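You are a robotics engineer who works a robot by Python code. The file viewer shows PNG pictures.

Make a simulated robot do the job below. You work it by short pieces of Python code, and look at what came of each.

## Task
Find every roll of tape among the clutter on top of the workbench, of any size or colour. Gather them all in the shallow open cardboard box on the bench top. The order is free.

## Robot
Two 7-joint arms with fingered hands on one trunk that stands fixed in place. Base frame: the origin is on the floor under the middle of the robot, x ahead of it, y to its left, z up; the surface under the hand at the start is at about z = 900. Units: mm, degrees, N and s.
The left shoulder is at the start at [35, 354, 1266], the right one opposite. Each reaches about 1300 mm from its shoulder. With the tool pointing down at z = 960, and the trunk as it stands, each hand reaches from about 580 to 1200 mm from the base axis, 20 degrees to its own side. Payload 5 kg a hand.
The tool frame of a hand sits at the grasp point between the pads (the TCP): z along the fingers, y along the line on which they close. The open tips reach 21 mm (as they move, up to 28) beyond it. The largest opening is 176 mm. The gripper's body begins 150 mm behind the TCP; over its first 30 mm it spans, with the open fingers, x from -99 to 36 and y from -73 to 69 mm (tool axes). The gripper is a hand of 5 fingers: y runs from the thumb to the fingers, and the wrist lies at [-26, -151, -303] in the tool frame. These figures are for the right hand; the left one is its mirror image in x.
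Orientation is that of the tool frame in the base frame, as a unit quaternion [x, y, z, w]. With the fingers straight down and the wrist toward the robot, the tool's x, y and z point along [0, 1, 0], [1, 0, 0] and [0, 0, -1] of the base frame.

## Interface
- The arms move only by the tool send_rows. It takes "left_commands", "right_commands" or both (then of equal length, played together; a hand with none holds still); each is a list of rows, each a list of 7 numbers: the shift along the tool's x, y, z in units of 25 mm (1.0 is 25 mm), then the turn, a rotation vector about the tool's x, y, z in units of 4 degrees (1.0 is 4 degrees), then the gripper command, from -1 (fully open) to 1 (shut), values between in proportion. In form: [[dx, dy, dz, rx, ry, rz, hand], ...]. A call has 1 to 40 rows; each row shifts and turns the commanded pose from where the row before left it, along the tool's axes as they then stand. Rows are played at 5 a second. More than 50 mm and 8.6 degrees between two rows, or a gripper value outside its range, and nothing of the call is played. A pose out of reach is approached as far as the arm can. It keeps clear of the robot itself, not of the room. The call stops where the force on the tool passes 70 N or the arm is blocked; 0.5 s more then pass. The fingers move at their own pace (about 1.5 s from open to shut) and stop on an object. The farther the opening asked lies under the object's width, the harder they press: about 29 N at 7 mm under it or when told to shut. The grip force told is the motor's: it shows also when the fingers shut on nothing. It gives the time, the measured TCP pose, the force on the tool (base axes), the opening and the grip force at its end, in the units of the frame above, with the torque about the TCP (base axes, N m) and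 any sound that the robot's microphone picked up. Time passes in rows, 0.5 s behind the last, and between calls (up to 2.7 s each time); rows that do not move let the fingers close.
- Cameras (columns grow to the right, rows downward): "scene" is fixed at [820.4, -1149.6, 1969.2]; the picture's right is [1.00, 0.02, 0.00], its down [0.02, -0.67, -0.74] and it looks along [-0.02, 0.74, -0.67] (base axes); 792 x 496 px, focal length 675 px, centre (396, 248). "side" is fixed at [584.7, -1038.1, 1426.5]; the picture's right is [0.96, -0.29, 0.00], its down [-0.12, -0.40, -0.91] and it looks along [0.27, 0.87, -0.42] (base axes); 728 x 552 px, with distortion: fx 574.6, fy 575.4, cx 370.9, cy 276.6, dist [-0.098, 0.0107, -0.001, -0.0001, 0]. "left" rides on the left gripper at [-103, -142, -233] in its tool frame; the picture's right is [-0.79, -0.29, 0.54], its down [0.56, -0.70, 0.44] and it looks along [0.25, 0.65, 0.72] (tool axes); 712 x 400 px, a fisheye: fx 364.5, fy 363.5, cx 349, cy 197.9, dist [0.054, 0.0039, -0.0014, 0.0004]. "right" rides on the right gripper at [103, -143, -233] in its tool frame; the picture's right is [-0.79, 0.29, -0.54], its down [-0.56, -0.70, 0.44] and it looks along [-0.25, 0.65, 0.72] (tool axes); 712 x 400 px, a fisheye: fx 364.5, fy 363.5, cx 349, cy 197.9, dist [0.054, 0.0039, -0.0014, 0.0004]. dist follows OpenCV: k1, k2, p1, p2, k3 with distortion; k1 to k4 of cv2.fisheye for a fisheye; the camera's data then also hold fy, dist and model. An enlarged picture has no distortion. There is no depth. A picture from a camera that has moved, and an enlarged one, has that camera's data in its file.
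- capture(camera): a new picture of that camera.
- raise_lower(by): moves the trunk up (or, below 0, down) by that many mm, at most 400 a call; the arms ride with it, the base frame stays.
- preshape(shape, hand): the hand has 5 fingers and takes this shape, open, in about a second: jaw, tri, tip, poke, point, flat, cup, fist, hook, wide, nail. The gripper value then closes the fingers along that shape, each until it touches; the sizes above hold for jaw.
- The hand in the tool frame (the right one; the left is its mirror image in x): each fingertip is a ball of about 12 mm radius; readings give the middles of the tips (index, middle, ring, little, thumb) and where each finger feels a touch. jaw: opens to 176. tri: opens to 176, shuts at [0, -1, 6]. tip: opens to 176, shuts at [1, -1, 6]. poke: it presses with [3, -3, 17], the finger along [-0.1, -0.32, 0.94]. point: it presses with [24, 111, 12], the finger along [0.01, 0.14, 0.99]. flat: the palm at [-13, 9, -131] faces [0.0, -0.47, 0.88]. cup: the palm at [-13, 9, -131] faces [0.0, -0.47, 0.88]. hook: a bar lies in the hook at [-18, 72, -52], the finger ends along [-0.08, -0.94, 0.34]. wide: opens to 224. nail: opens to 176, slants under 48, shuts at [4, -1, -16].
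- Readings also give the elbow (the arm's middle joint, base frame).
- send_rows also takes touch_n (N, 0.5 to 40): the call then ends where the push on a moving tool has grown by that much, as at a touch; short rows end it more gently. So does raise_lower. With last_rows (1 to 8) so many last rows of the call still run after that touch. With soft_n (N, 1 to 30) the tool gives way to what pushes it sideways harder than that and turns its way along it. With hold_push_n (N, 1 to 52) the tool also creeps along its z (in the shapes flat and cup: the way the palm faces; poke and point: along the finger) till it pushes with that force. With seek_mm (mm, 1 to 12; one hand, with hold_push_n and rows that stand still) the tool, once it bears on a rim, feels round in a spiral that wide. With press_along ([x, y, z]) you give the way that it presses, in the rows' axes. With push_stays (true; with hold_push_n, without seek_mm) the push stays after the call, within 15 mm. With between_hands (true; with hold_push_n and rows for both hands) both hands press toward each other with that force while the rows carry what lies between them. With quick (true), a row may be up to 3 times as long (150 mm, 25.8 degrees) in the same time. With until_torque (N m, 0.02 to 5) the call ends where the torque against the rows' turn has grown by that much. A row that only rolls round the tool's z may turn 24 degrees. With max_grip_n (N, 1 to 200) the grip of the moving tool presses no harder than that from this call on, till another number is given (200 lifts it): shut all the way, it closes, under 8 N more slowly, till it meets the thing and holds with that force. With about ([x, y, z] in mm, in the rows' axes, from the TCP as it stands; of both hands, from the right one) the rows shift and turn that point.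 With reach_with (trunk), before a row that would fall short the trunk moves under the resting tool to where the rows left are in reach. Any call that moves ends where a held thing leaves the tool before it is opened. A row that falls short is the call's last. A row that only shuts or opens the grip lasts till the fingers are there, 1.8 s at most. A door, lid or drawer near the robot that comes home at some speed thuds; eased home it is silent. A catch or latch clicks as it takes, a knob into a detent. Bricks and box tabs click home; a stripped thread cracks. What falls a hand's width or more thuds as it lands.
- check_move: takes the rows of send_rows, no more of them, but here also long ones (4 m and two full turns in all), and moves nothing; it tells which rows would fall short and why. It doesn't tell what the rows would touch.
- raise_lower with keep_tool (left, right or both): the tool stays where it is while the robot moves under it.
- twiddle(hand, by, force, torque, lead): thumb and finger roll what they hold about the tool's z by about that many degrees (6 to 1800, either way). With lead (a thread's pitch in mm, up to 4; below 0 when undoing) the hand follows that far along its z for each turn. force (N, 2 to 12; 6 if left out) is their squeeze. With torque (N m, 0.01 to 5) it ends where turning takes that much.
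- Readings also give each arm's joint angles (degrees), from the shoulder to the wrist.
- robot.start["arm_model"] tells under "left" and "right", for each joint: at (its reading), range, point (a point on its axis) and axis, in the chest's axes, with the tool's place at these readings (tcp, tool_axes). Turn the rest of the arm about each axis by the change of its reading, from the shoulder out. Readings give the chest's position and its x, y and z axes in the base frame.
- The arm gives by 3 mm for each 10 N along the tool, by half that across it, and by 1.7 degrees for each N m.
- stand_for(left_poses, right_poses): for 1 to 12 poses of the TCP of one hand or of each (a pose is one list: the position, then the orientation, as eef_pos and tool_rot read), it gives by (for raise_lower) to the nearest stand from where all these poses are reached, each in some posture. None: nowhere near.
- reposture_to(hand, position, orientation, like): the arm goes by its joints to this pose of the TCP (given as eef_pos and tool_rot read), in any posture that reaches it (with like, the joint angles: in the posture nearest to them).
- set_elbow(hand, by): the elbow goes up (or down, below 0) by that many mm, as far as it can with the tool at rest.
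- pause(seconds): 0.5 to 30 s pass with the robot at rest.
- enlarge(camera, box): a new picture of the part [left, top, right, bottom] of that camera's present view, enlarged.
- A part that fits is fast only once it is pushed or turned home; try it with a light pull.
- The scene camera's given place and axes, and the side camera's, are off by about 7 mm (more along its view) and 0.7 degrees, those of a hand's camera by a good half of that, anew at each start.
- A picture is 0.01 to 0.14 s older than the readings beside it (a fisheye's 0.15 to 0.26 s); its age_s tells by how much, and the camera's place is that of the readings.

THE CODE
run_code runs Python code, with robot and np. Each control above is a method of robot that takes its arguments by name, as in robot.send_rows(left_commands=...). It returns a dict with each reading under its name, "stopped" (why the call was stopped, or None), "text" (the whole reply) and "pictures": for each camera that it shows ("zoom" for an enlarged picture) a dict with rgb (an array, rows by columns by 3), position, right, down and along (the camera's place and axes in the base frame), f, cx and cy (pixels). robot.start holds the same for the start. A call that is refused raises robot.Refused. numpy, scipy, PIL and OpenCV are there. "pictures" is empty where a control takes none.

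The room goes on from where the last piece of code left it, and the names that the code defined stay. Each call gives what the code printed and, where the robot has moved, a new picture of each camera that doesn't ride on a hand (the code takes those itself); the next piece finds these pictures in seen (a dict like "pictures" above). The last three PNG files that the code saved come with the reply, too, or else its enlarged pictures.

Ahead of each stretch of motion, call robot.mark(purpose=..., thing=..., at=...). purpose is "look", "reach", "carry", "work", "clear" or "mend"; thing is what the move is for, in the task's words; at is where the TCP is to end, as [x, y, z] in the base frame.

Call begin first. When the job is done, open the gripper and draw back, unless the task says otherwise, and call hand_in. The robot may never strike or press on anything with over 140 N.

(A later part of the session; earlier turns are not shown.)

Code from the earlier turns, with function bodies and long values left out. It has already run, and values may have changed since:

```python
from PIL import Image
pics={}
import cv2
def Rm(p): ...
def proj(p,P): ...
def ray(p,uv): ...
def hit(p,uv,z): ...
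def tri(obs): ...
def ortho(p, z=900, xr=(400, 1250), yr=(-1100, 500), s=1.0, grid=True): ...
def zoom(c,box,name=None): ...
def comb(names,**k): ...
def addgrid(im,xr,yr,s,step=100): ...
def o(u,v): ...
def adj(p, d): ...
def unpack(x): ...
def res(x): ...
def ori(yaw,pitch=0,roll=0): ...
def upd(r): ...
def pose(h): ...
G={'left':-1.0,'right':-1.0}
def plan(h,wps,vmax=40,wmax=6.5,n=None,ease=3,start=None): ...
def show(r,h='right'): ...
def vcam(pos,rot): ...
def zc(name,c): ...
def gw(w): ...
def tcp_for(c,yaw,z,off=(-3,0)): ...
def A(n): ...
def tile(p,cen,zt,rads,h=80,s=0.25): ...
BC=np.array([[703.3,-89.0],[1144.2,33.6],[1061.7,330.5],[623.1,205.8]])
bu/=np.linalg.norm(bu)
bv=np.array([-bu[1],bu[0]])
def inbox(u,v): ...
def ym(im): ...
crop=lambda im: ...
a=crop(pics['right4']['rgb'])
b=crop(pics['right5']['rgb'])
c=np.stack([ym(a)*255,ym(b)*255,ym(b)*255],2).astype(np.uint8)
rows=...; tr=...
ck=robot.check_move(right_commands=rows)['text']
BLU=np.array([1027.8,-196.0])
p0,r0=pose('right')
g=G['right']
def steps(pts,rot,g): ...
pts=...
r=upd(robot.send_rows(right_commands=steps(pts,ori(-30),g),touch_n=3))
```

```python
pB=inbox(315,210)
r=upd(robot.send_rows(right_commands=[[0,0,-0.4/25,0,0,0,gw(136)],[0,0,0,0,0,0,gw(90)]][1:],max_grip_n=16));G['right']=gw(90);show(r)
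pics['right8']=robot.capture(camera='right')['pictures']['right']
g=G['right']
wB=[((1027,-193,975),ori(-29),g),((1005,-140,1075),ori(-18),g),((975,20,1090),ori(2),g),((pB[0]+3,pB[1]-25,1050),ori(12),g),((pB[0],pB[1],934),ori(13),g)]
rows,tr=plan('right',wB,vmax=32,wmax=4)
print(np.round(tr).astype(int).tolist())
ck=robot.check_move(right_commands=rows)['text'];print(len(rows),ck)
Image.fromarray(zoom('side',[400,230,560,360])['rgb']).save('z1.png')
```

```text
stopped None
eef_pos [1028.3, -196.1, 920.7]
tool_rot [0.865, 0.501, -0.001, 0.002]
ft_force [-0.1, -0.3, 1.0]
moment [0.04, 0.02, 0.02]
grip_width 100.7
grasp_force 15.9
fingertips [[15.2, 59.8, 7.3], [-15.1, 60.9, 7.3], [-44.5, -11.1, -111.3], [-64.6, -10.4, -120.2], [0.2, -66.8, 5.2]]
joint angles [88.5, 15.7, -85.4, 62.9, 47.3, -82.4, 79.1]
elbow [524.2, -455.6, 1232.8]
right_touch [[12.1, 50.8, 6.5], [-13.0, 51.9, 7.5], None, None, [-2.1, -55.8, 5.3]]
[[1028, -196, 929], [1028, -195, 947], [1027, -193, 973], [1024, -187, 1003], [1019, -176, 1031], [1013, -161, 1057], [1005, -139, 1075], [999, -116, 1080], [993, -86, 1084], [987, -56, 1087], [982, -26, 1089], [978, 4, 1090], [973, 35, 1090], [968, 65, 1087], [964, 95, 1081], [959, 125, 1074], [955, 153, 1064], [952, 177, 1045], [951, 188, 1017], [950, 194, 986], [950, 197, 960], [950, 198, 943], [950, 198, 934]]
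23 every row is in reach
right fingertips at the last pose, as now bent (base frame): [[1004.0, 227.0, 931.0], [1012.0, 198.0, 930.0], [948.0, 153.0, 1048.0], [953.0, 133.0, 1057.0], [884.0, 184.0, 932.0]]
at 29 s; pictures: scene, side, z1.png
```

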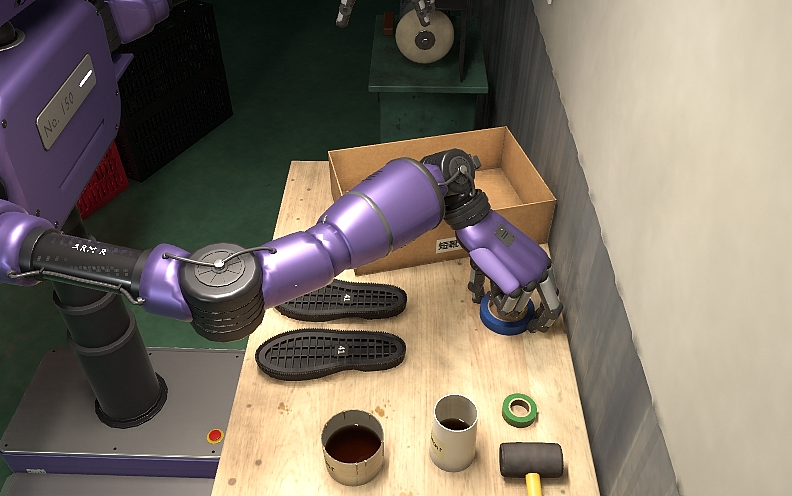

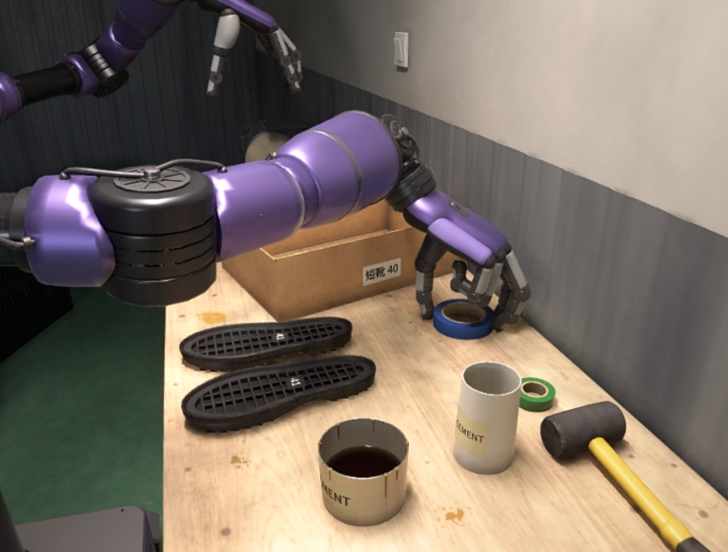

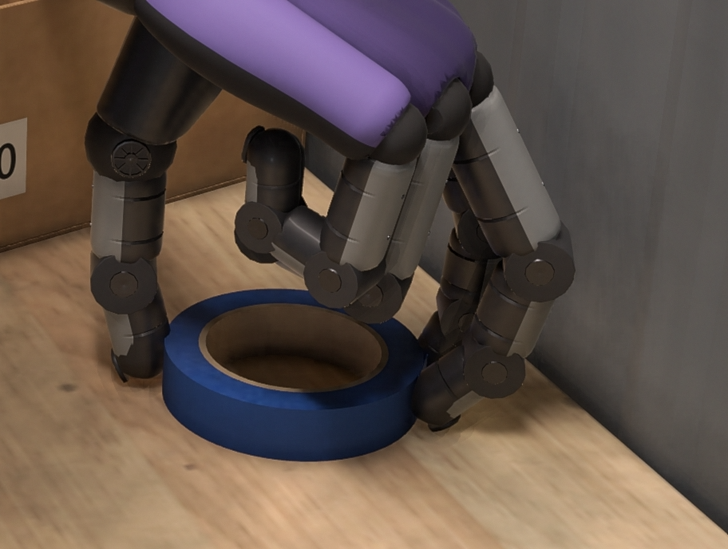

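```python
robot.mark(purpose='carry',thing='blue roll of tape',at=[round(pB[0]),round(pB[1]),924])
r=upd(robot.send_rows(right_commands=rows));show(r);print('heard' in r['text'])
if r['stopped'] is None:
    r=upd(robot.send_rows(right_commands=[[0,0,2.5/25,0,0,0,g]]*7,touch_n=2.5));show(r);print('heard' in r['text'])
pics['right9']=robot.capture(camera='right')['pictures']['right']
Image.fromarray(pics['right9']['rgb']).resize((1424,800),Image.LANCZOS).save('right.png')
Image.fromarray(zoom('scene',[320,110,570,290])['rgb']).save('z1.png')
```

```text
stopped None
eef_pos [949.3, 199.1, 936.8]
tool_rot [0.623, 0.782, 0.001, -0.001]
ft_force [-0.1, 0.1, -1.7]
moment [-0.01, -0.04, -0.01]
grip_width 100.8
grasp_force 15.8
fingertips [[15.2, 59.8, 7.3], [-15.1, 60.9, 7.3], [-44.7, -7.9, -114.5], [-65.5, -9.9, -123.3], [0.2, -66.8, 5.2]]
joint angles [90.2, -9.3, -86.6, 49.6, 56.4, -65.6, 52.0]
elbow [521.5, -236.9, 1248.5]
right_touch [[12.4, 51.4, 6.8], [-12.9, 51.7, 7.4], None, None, [-2.1, -55.4, 4.4]]
False
stopped stopped in row 7 (right hand): the force on the tool changed by as much as was asked; the commanded pose now lies on the row's line, as far along as the tool got
eef_pos [949.0, 198.1, 924.7]
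tool_rot [0.623, 0.782, 0.001, -0.001]
ft_force [0.7, -0.5, 0.0]
moment [0.0, -0.02, 0.03]
grip_width 100.8
grasp_force 15.3
fingertips [[15.2, 59.8, 7.3], [-15.1, 60.9, 7.3], [-44.7, -7.9, -114.5], [-65.5, -9.9, -123.3], [0.2, -66.8, 5.2]]
joint angles [89.5, -9.3, -87.8, 49.4, 56.3, -64.5, 52.5]
elbow [522.2, -238.3, 1246.2]
right_touch [[12.1, 50.4, 6.9], [-13.8, 51.9, 8.8], None, None, [-2.1, -57.5, 4.4]]
False
at 36 s; pictures: scene, side, right.png, z1.png
```

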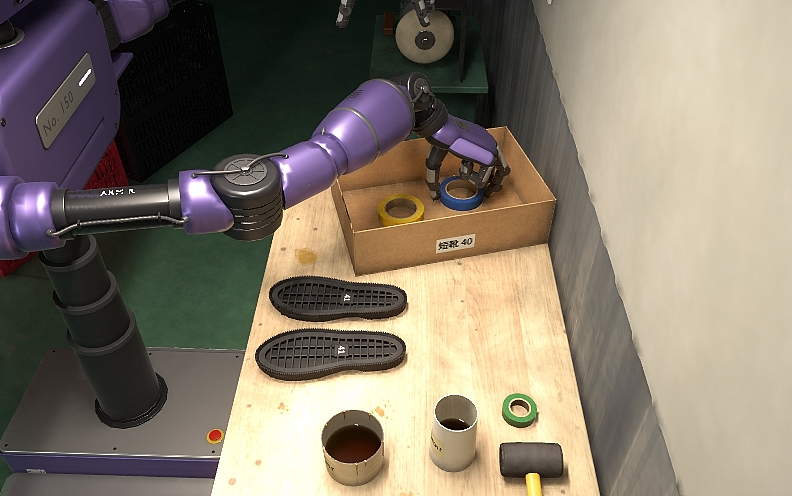

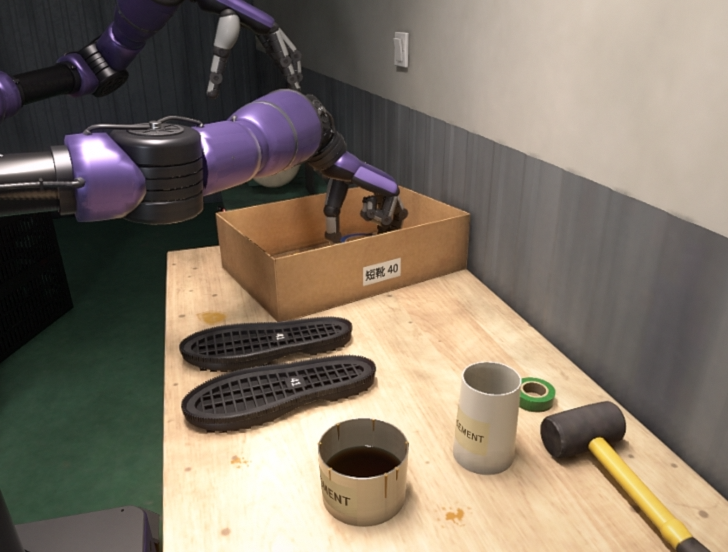

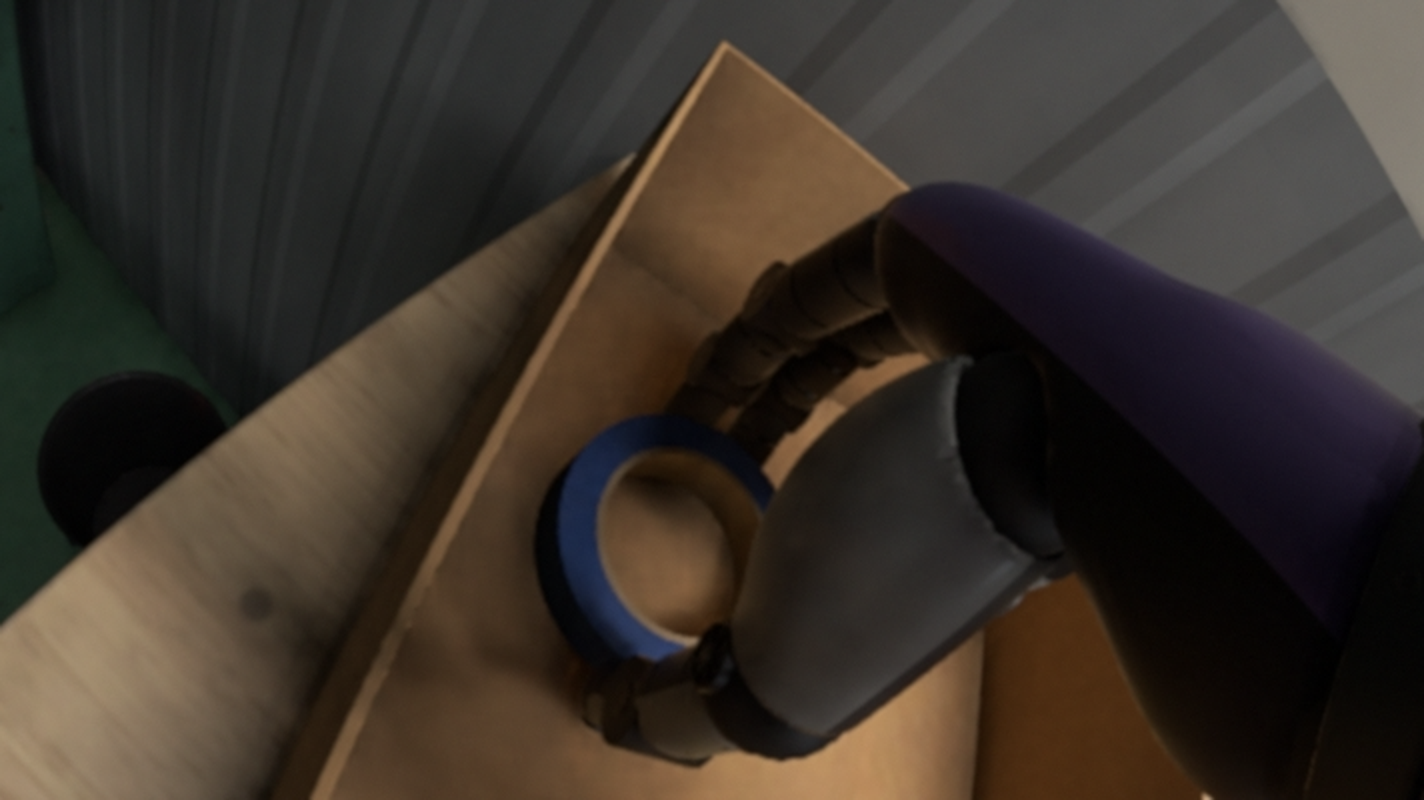

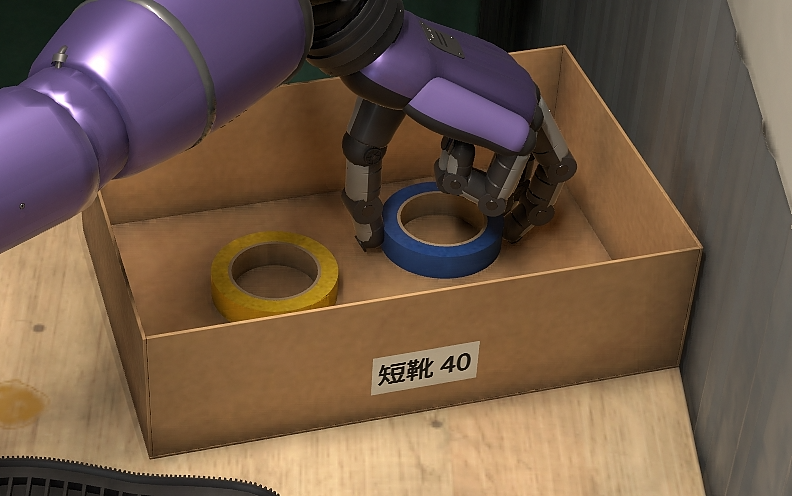

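```python
p0,r0=pose('right')
robot.mark(purpose='clear',thing='blue roll of tape',at=[round(p0[0]),round(p0[1]),960])
r=upd(robot.send_rows(right_commands=[[0,0,0,0,0,0,gw(128)]]));G['right']=gw(128);show(r)
GRE=np.array([1027.8,-437.6])
oG=ori(-10,pitch=-1.5)
print('thumb vs finger z',oG.apply([[0,-45,5],[0,45,7]]))
robot.mark(purpose='reach',thing='green roll of tape',at=[1028,-438,920])
rows,tr=plan('right',[((p0[0],p0[1]-3,985),ori(13),gw(128)),((p0[0]+5,p0[1]-70,1080),ori(10),gw(115)),((985,-130,1090),ori(-3),gw(92)),((1020,-390,1050),ori(-9),gw(86)),((GRE[0],GRE[1],950),oG,gw(86))],vmax=38,wmax=5)
print(np.round(tr).astype(int).tolist())
ck=robot.check_move(right_commands=rows)['text'];print(len(rows),ck)
```

```text
stopped None
eef_pos [950.3, 199.0, 924.5]
tool_rot [0.623, 0.782, 0.001, -0.001]
ft_force [0.6, -0.7, 1.7]
moment [0.01, -0.04, 0.01]
grip_width 132.4
grasp_force 0.0
fingertips [[16.5, 75.6, 7.7], [-15.4, 82.9, 5.8], [-43.4, -11.7, -96.8], [-63.9, -14.7, -108.7], [-0.1, -77.8, 4.7]]
joint angles [89.2, -9.4, -86.8, 49.3, 55.6, -65.0, 52.1]
elbow [519.7, -236.1, 1238.3]
right_touch [None, [-21.8, 82.1, 20.7], None, None, None]
thumb vs finger z [[-44.17226647   7.78876238  -6.1762493 ]
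 [ 44.48161761  -7.84330933  -5.8196386 ]]
[[950, 199, 935], [949, 198, 956], [949, 195, 987], [950, 183, 1022], [951, 164, 1053], [953, 137, 1077], [957, 101, 1083], [961, 65, 1085], [965, 28, 1087], [969, -8, 1088], [974, -44, 1089], [979, -81, 1090], [983, -117, 1090], [988, -154, 1090], [993, -190, 1088], [997, -226, 1085], [1002, -262, 1081], [1007, -298, 1076], [1012, -334, 1068], [1017, -369, 1059], [1022, -400, 1041], [1025, -419, 1010], [1026, -429, 980], [1027, -435, 960], [1028, -438, 950]]
25 every row is in reach
right fingertips at the last pose, as now bent (base frame): [[1104.0, -436.0, 943.0], [1105.0, -467.0, 945.0], [1005.0, -478.0, 1046.0], [998.0, -498.0, 1058.0], [950.0, -425.0, 942.0]]
at 38 s; pictures: scene, side
```

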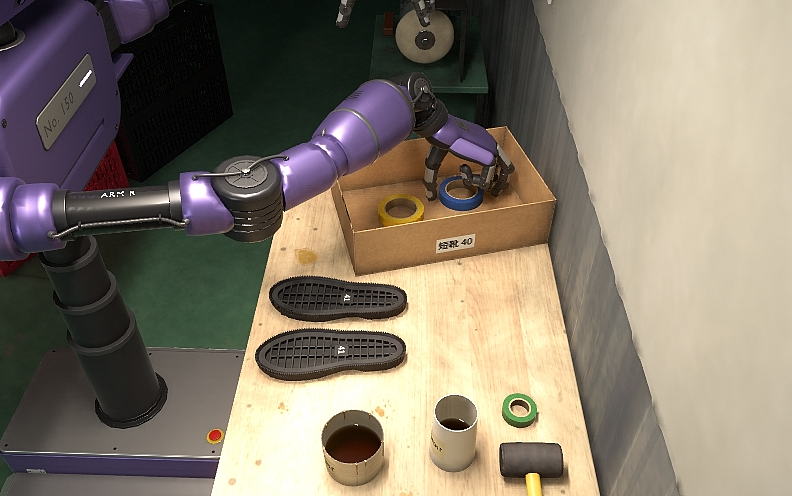

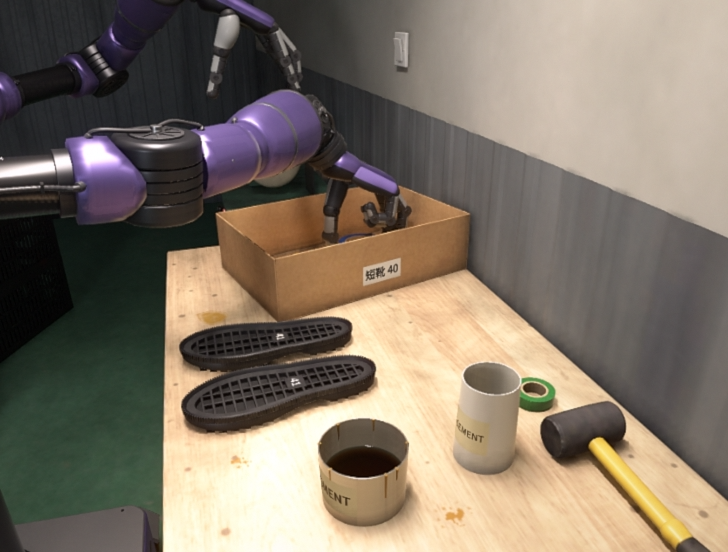

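```python
r=upd(robot.send_rows(right_commands=rows));G['right']=rows[-1][-1];show(r);print('heard' in r['text'])
p7=zoom('right',[220,140,440,360],'g1');Image.fromarray(p7['rgb']).save('z1.png')
Image.fromarray(tile(A('g1'),GRE,918.5,[30.5,17],h=60,s=0.2)).save('z2.png')
Image.fromarray(zoom('scene',[420,310,600,490])['rgb']).save('z3.png')
```

```text
stopped None
eef_pos [1026.7, -438.7, 949.2]
tool_rot [0.766, 0.643, 0.009, 0.006]
ft_force [-0.9, -0.1, 0.9]
moment [0.0, -0.03, -0.01]
grip_width 87.2
grasp_force 0.0
fingertips [[14.6, 56.1, 7.0], [-14.9, 56.2, 7.1], [-43.4, -11.7, -96.8], [-64.1, -13.5, -107.0], [-0.1, -56.6, 4.9]]
joint angles [90.9, 40.5, -86.9, 72.2, 60.0, -62.4, 48.6]
elbow [437.0, -650.3, 1252.7]
False
at 43 s; pictures: scene, side, z1.png, z2.png, z3.png
```

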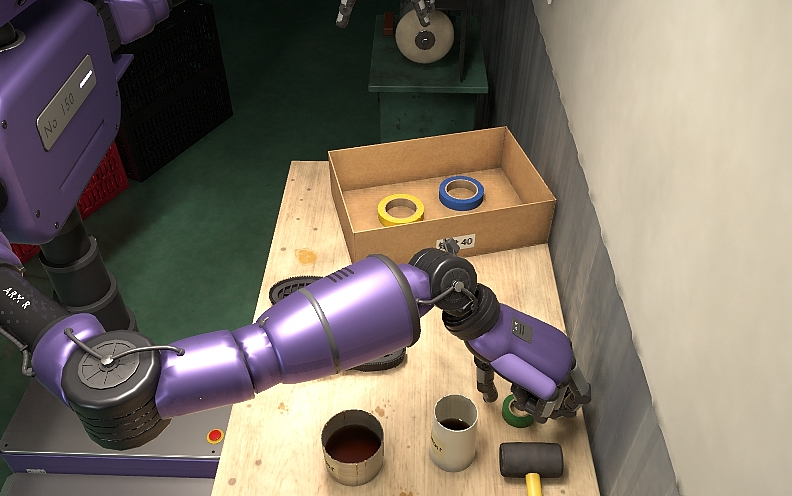

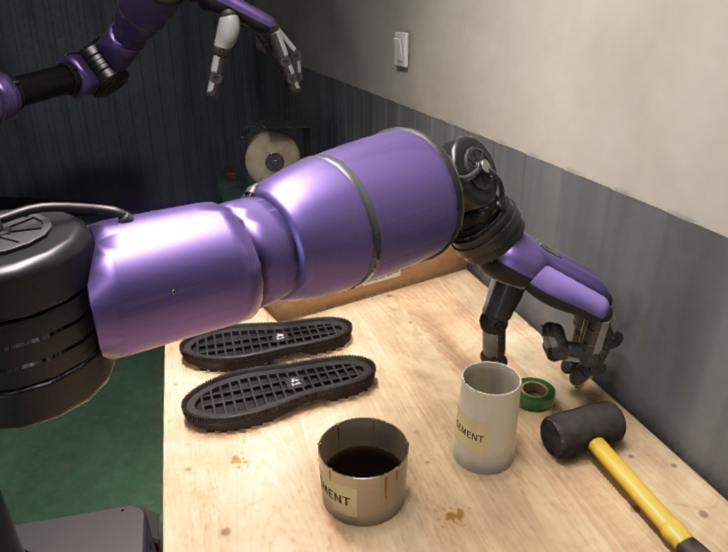

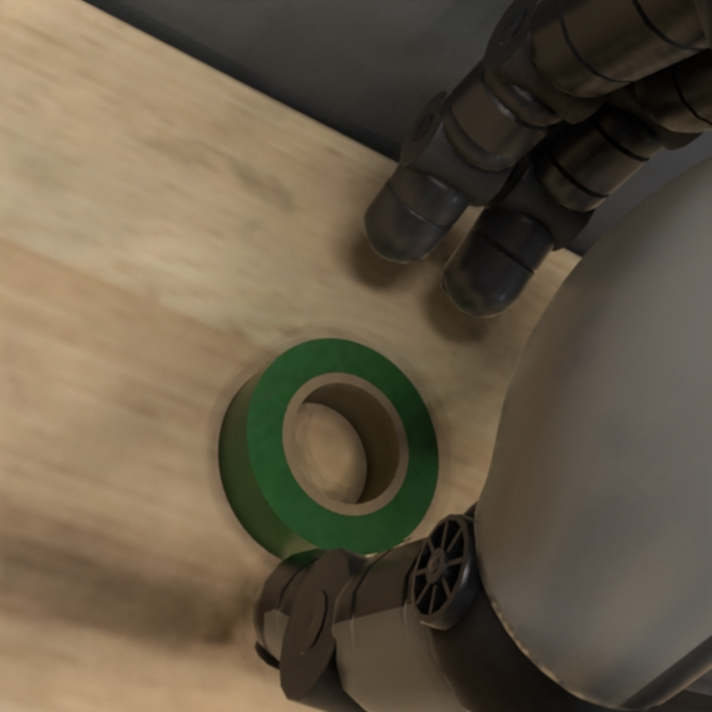

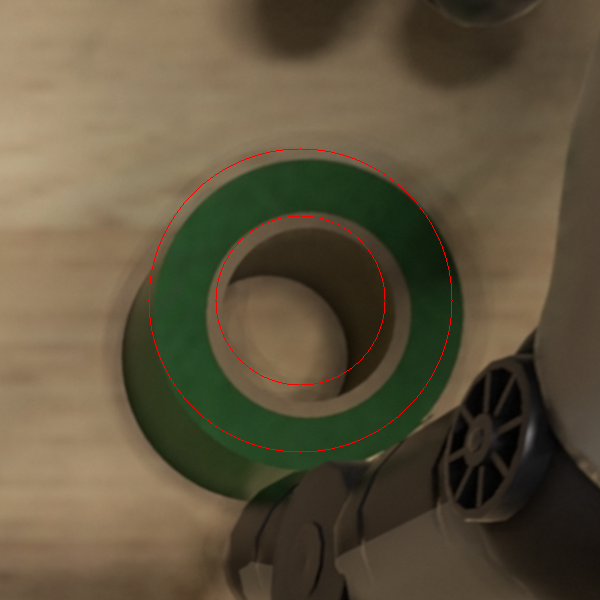

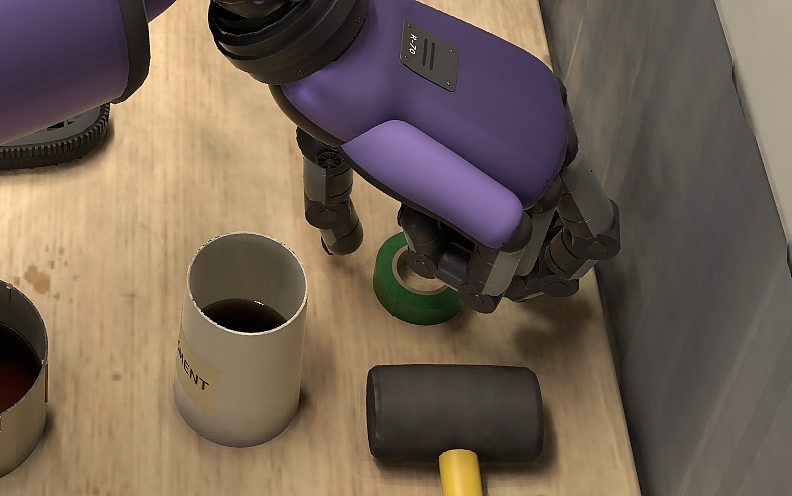

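```python
GRE=np.array([1024.8,-437.8]);g=G['right'];p0,_=pose('right')
pts=[(*(GRE+(p0[:2]-GRE)*max(0,1-(i+1)/3)),z) for i,z in enumerate([944.5,939.5,934.5,930,926.5,923.5,921,918.5,916,913.5])]
r=upd(robot.send_rows(right_commands=steps(pts,oG,g),touch_n=3));show(r)
tz=r['right_eef_pos'][2]
if tz<924:
    r=upd(robot.send_rows(right_commands=[[0,0,0,0,0,0,gw(40)]],max_grip_n=12));G['right']=gw(40);show(r)
Image.fromarray(zoom('right',[220,140,440,360],'g2')['rgb']).save('z1.png')
Image.fromarray(zoom('side',[480,310,640,450])['rgb']).save('z2.png')
```

```text
stopped stopped in row 8 (right hand): the force on the tool changed by as much as was asked; the commanded pose now lies on the row's line, as far along as the tool got
eef_pos [1024.1, -437.5, 923.0]
tool_rot [0.766, 0.643, 0.008, 0.014]
ft_force [-0.6, -0.1, 0.6]
moment [-0.03, 0.06, -0.02]
grip_width 87.2
grasp_force 0.0
fingertips [[14.6, 56.1, 7.0], [-14.9, 56.2, 7.1], [-43.4, -11.7, -96.8], [-64.1, -13.5, -107.0], [-0.1, -56.6, 4.9]]
joint angles [89.1, 40.5, -87.8, 73.0, 57.6, -60.9, 50.5]
elbow [432.8, -652.2, 1244.8]
right_touch [None, None, None, None, [7.3, -63.5, 21.3]]
stopped None
eef_pos [1024.7, -437.5, 923.1]
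tool_rot [0.766, 0.643, 0.009, 0.015]
ft_force [0.6, 0.5, 1.1]
moment [0.03, 0.03, -0.01]
grip_width 50.3
grasp_force 11.4
fingertips [[15.4, 36.1, 6.5], [-15.2, 36.9, 6.4], [-42.8, -10.9, -105.7], [-63.0, -12.3, -116.1], [-0.2, -41.6, 6.6]]
joint angles [88.4, 40.5, -86.7, 73.0, 57.0, -61.2, 50.3]
elbow [436.1, -648.9, 1243.3]
right_touch [[11.7, 27.1, 6.5], [-11.6, 27.9, 6.8], None, None, [-0.6, -32.9, 5.7]]
at 47 s; pictures: scene, side, z1.png, z2.png
```

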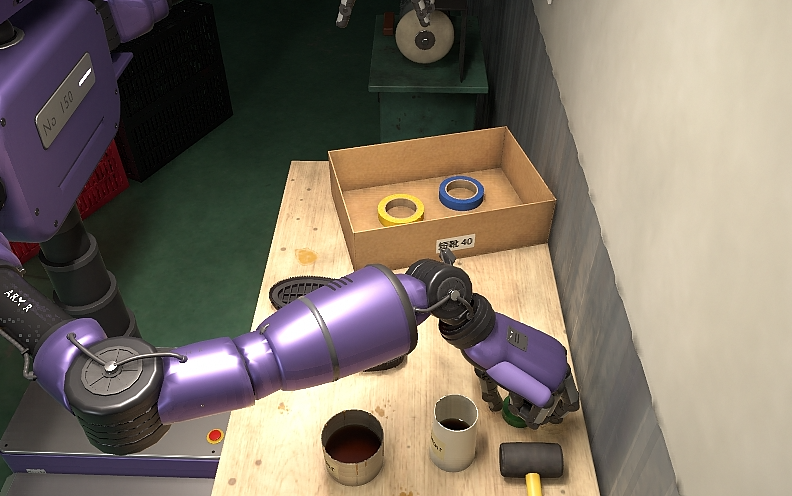

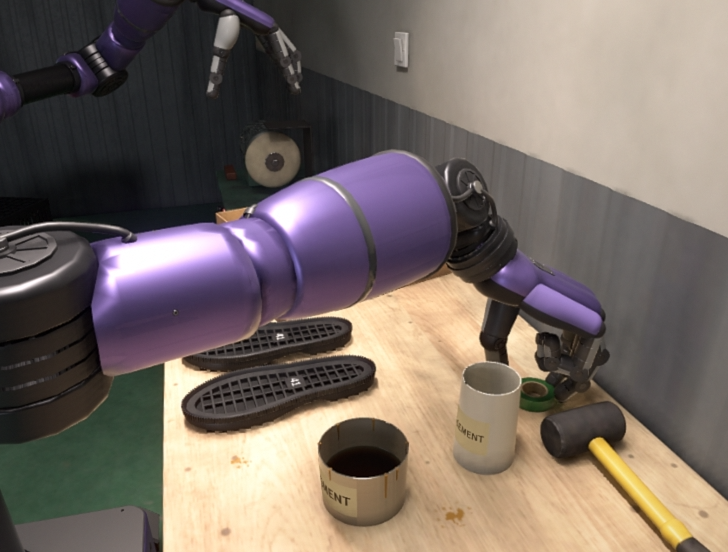

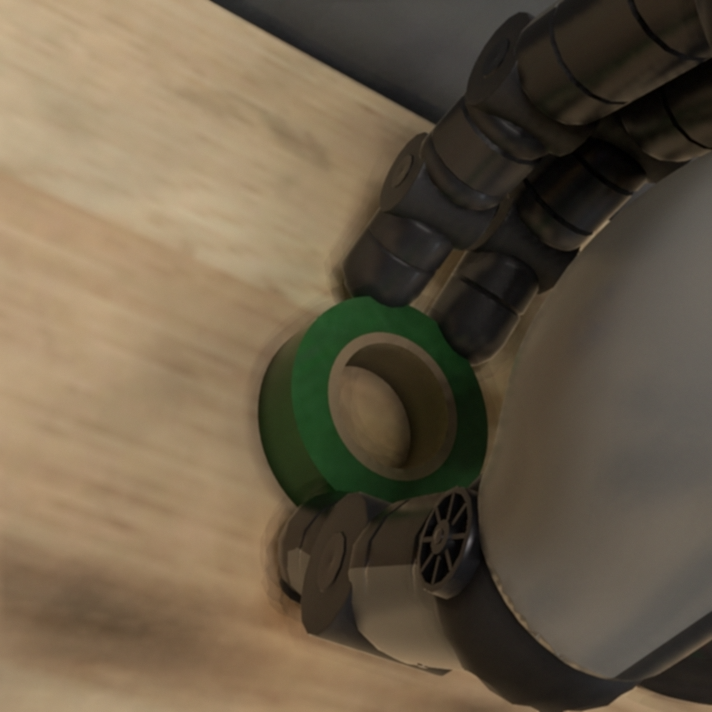

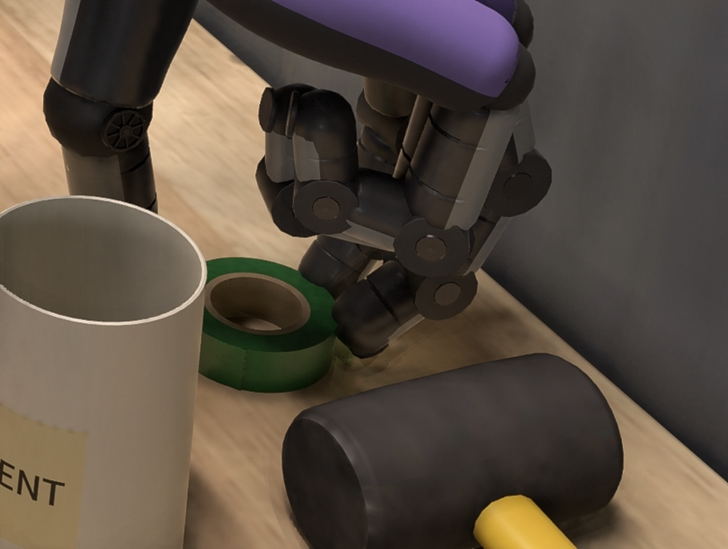

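```python
robot.mark(purpose='mend',thing='green roll of tape',at=[1024,-438,921])
rows=[[0,0,0,0,0,0,gw(70)]]+steps([(1023.6,-437.5,920.5)],ori(-10),gw(70))+[[0,0,0,0,0,0,gw(70)],[0,0,0,0,0,0,gw(40)]]
r=upd(robot.send_rows(right_commands=rows,max_grip_n=11));G['right']=gw(40);show(r)
Image.fromarray(zoom('right',[220,140,440,360],'g3')['rgb']).save('z1.png')
Image.fromarray(zoom('side',[480,310,640,450])['rgb']).save('z2.png')
```

```text
stopped None
eef_pos [1023.7, -436.4, 921.3]
tool_rot [0.765, 0.643, 0.0, -0.002]
ft_force [0.0, 0.1, 1.0]
moment [0.04, -0.06, 0.03]
grip_width 53.1
grasp_force 11.7
fingertips [[15.4, 36.1, 6.5], [-15.5, 38.1, 6.3], [-42.8, -12.0, -101.3], [-62.3, -13.9, -111.5], [0.0, -43.1, 5.1]]
joint angles [88.5, 39.7, -86.2, 71.0, 59.5, -62.1, 48.1]
elbow [441.1, -643.2, 1244.3]
right_touch [[15.3, 30.3, 11.2], [-13.0, 28.3, 7.1], None, None, [-0.3, -31.1, 5.0]]
at 49 s; pictures: scene, side, z1.png, z2.png
```

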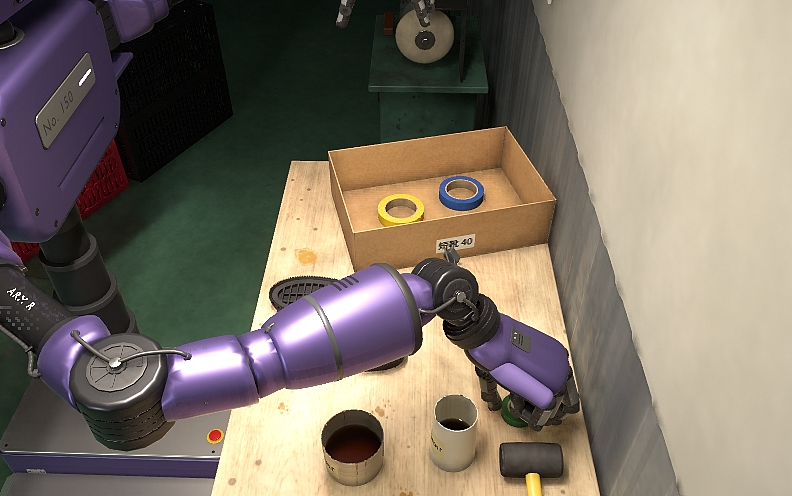

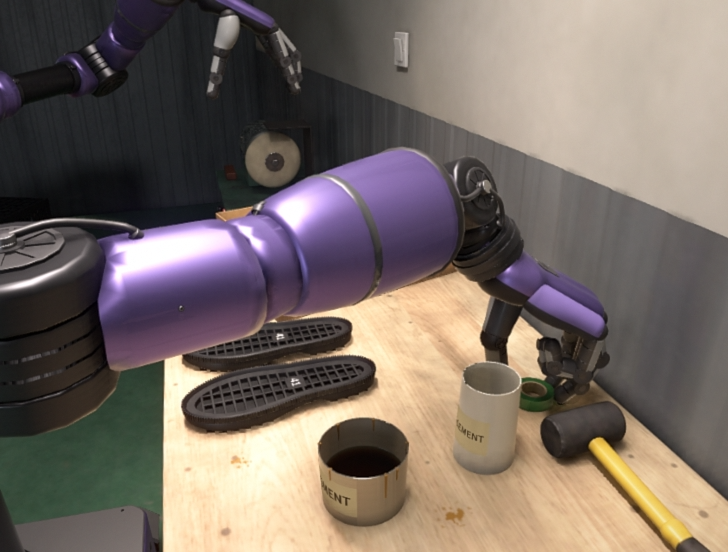

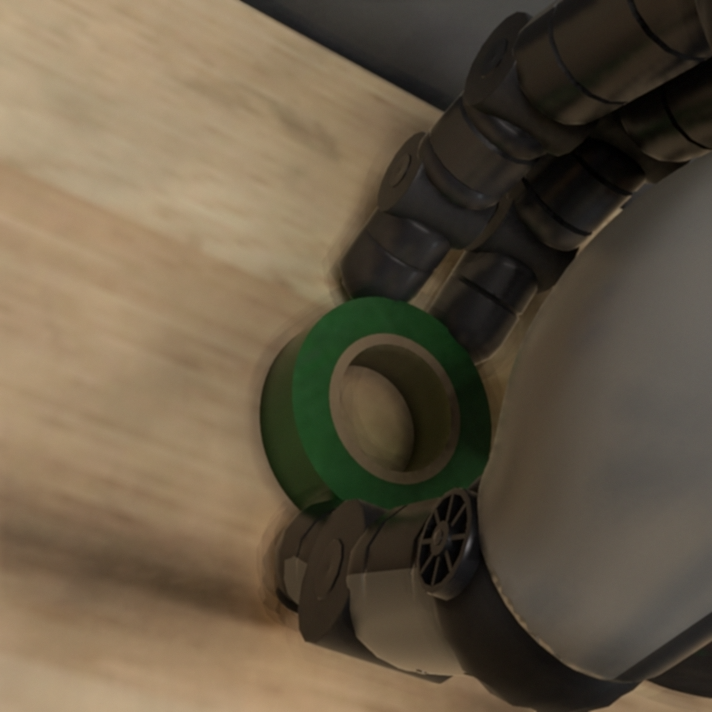

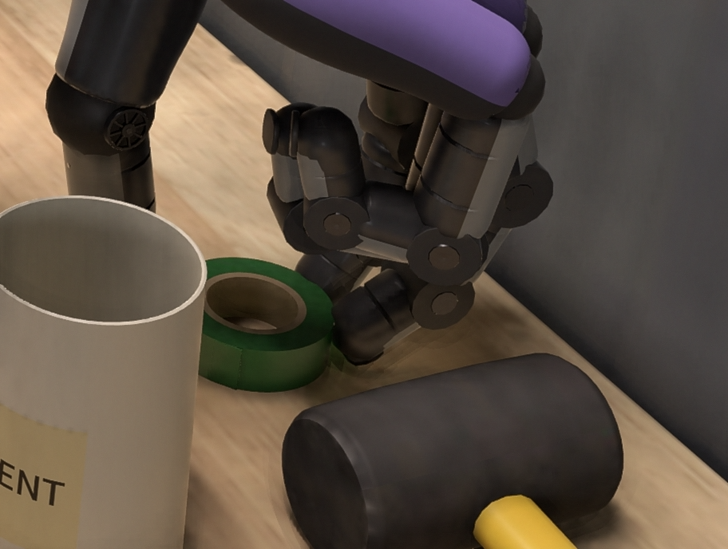

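```python
pG=inbox(262,112);g=G['right'];p0,_=pose('right')
wG=[((p0[0],p0[1]+3,970),ori(-10),g),((1008,-340,1055),ori(-5),g),((965,-110,1088),ori(7),g),((pG[0]+4,pG[1]-14,1062),ori(14.5),g),((pG[0],pG[1],990),ori(15),g),((pG[0],pG[1],934),ori(15),g)]
rows,tr=plan('right',wG,vmax=32,wmax=4)
print([(int((q[:2]-BC[0])@bu),int((q[:2]-BC[0])@bv),int(q[2])) for q in tr])
ck=robot.check_move(right_commands=rows)['text'];print(len(rows),ck)
if 'every row is in reach' in ck:
    robot.mark(purpose='carry',thing='green roll of tape',at=[round(pG[0]),round(pG[1]),925])
    r=upd(robot.send_rows(right_commands=rows));show(r);print('heard' in r['text'])
    if r['stopped'] is None:
        r=upd(robot.send_rows(right_commands=[[0,0,2.5/25,0,0,0,g]]*7,touch_n=2.5));show(r);print('heard' in r['text'])
    pics['right10']=robot.capture(camera='right')['pictures']['right']
    Image.fromarray(pics['right10']['rgb']).resize((1424,800),Image.LANCZOS).save('right.png')
    Image.fromarray(zoom('scene',[320,110,570,290])['rgb']).save('z1.png')
```

```text
[(214, -421, 929), (214, -420, 947), (215, -417, 973), (217, -404, 999), (219, -383, 1021), (221, -358, 1039), (224, -331, 1052), (227, -302, 1060), (230, -273, 1067), (232, -243, 1073), (235, -213, 1078), (238, -183, 1082), (240, -153, 1085), (243, -123, 1087), (246, -93, 1087), (248, -63, 1087), (251, -32, 1086), (254, -2, 1083), (256, 27, 1080), (259, 57, 1075), (261, 86, 1068), (262, 104, 1046), (262, 110, 1016), (261, 112, 985), (261, 112, 959), (261, 112, 942), (261, 112, 933)]
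27 every row is in reach
right fingertips at the last pose, as now bent (base frame): [[958.0, 113.0, 926.0], [967.0, 84.0, 926.0], [926.0, 45.0, 1034.0], [929.0, 25.0, 1045.0], [886.0, 78.0, 928.0]]
stopped None
eef_pos [925.6, 88.5, 933.3]
tool_rot [0.61, 0.793, -0.001, -0.001]
ft_force [-0.3, -0.1, 0.5]
moment [0.02, -0.05, 0.01]
grip_width 52.5
grasp_force 10.5
fingertips [[15.4, 36.1, 6.5], [-14.5, 38.2, 6.9], [-43.8, -6.6, -114.8], [-64.2, -9.7, -124.5], [-0.2, -42.1, 4.6]]
joint angles [91.3, 6.3, -89.1, 70.3, 57.5, -66.6, 55.5]
elbow [533.9, -371.3, 1248.9]
right_touch [[11.5, 26.6, 7.2], [-13.5, 28.3, 6.8], None, None, [-2.6, -30.7, 4.9]]
False
stopped stopped in row 6 (right hand): the force on the tool changed by as much as was asked; the commanded pose now lies on the row's line, as far along as the tool got
eef_pos [926.5, 88.9, 924.0]
tool_rot [0.611, 0.791, 0.0, -0.001]
ft_force [0.9, -0.4, 1.0]
moment [0.0, -0.01, -0.01]
grip_width 53.3
grasp_force 11.1
fingertips [[14.8, 36.3, 7.6], [-15.7, 37.4, 7.5], [-43.8, -6.6, -114.8], [-64.2, -9.7, -124.5], [-1.0, -43.5, 4.7]]
joint angles [90.6, 6.4, -89.1, 70.3, 56.8, -66.2, 55.8]
elbow [532.8, -372.4, 1244.6]
right_touch [[14.4, 27.9, 9.0], [-12.8, 28.4, 6.7], None, None, [-0.6, -32.1, 6.4]]
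False
at 57 s; pictures: scene, side, right.png, z1.png
```

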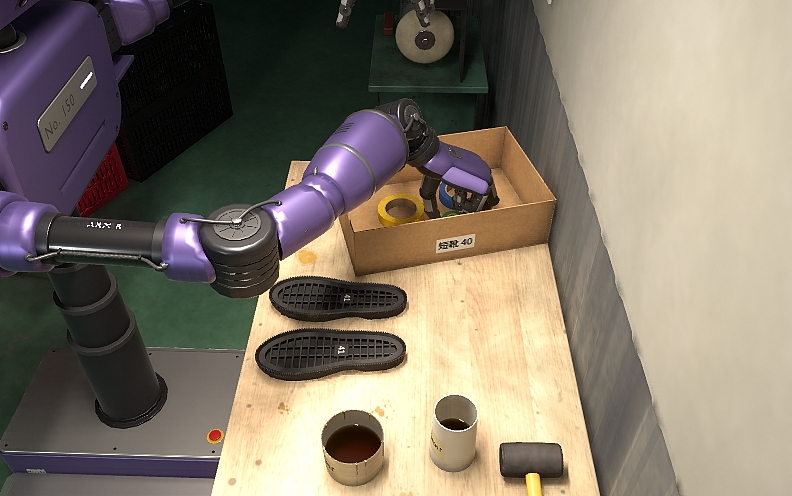

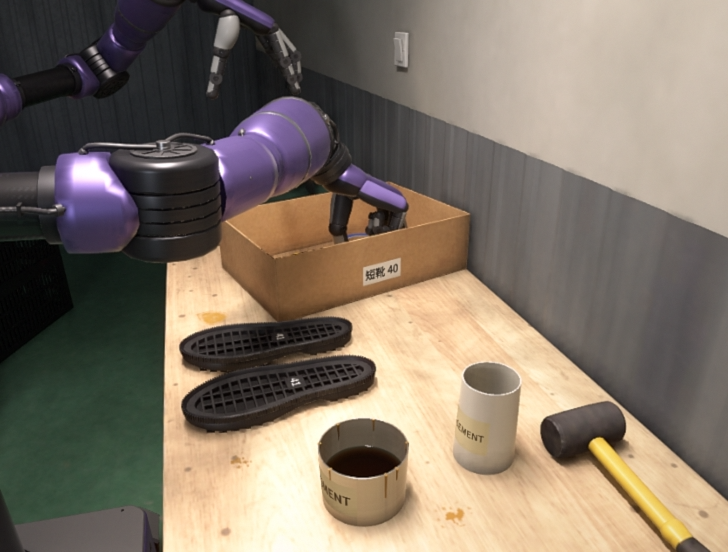

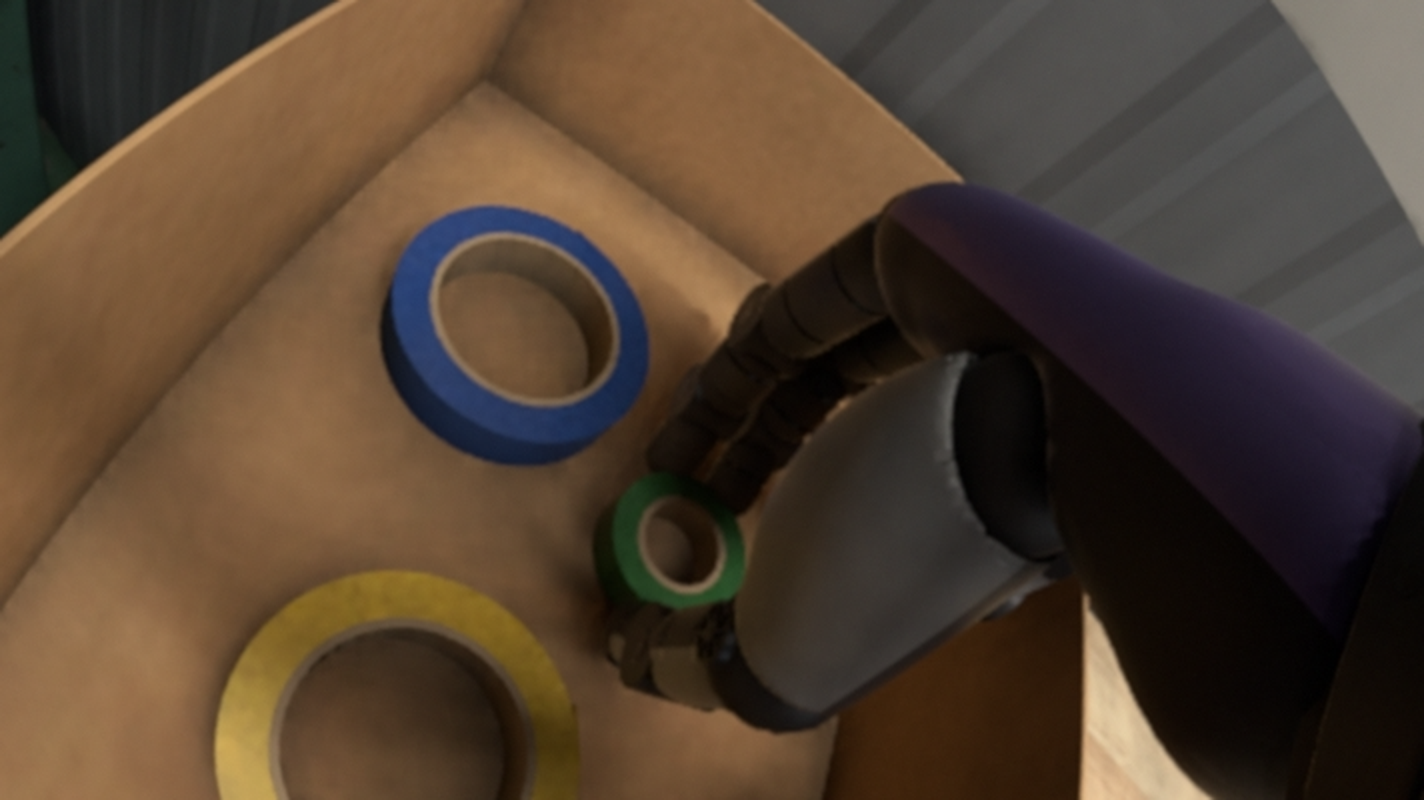

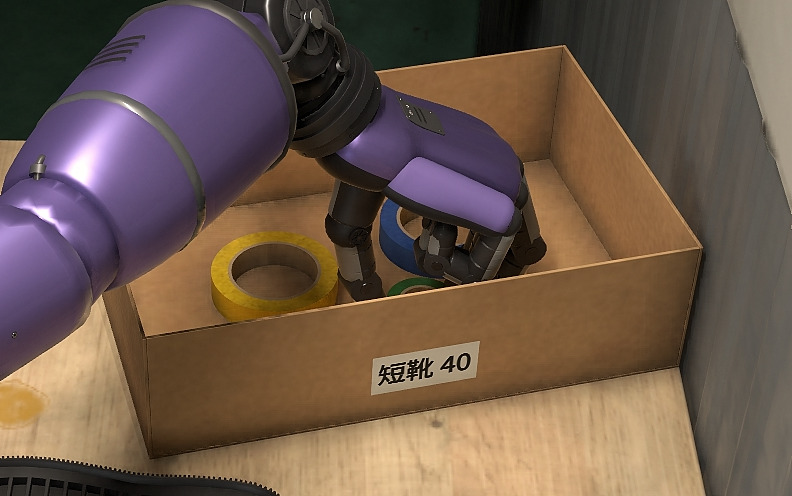

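```python
p0,r0=pose('right');end=(790,-150,1180)
robot.mark(purpose='clear',thing='green roll of tape',at=list(end))
r=upd(robot.send_rows(right_commands=[[0,0,0,0,0,0,gw(78)]]));G['right']=gw(78);show(r)
rows,tr=plan('right',[((p0[0],p0[1],985),ori(15),gw(78)),((p0[0]-6,p0[1]-2,1075),ori(14),gw(100)),((860,-30,1160),ori(7),-0.8),(end,ori(0),-1)],vmax=36,wmax=4)
print([(int((q[:2]-BC[0])@bu),int((q[:2]-BC[0])@bv),int(q[2])) for q in tr])
ck=robot.check_move(right_commands=rows)['text'];print(len(rows),ck)
if 'every row is in reach' in ck:
    r=upd(robot.send_rows(right_commands=rows));G['right']=-1;show(r);print('heard' in r['text'])
    for c in['right','left']:
        pics[c+'E']=robot.capture(camera=c)['pictures'][c]
        Image.fromarray(pics[c+'E']['rgb']).resize((1424,800),Image.LANCZOS).save(c+'.png')
    sc=robot.capture(camera='scene')['pictures']['scene'];sd_=robot.capture(camera='side')['pictures']['side']
    e=lambda im:cv2.Canny(cv2.GaussianBlur(cv2.cvtColor(im,cv2.COLOR_RGB2GRAY),(3,3),0),40,110)
    a,b=e(pics['side']['rgb']),e(sd_['rgb'])
    Image.fromarray(np.stack([a,b,b],2)).resize((1456,1104),Image.NEAREST).save('z1.png')
```

```text
stopped None
eef_pos [927.3, 89.4, 923.7]
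tool_rot [0.611, 0.791, 0.001, -0.001]
ft_force [0.5, -0.2, -0.2]
moment [-0.01, -0.02, 0.0]
grip_width 79.2
grasp_force 0.0
fingertips [[15.2, 52.1, 6.4], [-14.9, 51.8, 7.1], [-44.1, -11.1, -99.8], [-63.2, -15.9, -110.5], [-0.1, -53.0, 5.0]]
joint angles [90.6, 6.2, -89.1, 70.2, 56.7, -66.2, 55.8]
elbow [533.3, -370.6, 1242.3]
right_touch [[21.7, 54.0, 22.1], [-22.1, 50.0, 20.9], None, None, None]
[(263, 111, 933), (263, 111, 952), (263, 110, 981), (261, 110, 1015), (259, 110, 1049), (254, 109, 1082), (239, 94, 1109), (221, 73, 1128), (200, 51, 1142), (179, 27, 1154), (156, 4, 1163), (133, -19, 1170), (109, -42, 1175), (88, -62, 1178), (74, -75, 1179), (66, -82, 1179)]
16 every row is in reach
right fingertips at the last pose, as now bent (base frame): [[842.0, -135.0, 1175.0], [842.0, -165.0, 1175.0], [779.0, -194.0, 1282.0], [774.0, -212.0, 1292.0], [737.0, -150.0, 1177.0]]
stopped None
eef_pos [790.1, -148.6, 1182.2]
tool_rot [0.705, 0.709, 0.0, 0.0]
ft_force [0.8, 0.1, 0.1]
moment [-0.07, 0.05, 0.0]
grip_width 168.2
grasp_force 0.1
fingertips [[16.4, 100.0, 5.6], [-14.8, 100.8, 6.6], [-43.8, -12.5, -96.9], [-63.7, -15.2, -107.5], [0.2, -100.3, 4.5]]
joint angles [106.5, 32.8, -79.5, 103.8, 69.3, -91.4, 68.6]
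elbow [459.8, -594.2, 1374.8]
False
at 65 s; pictures: scene, side, right.png, left.png, z1.png
```

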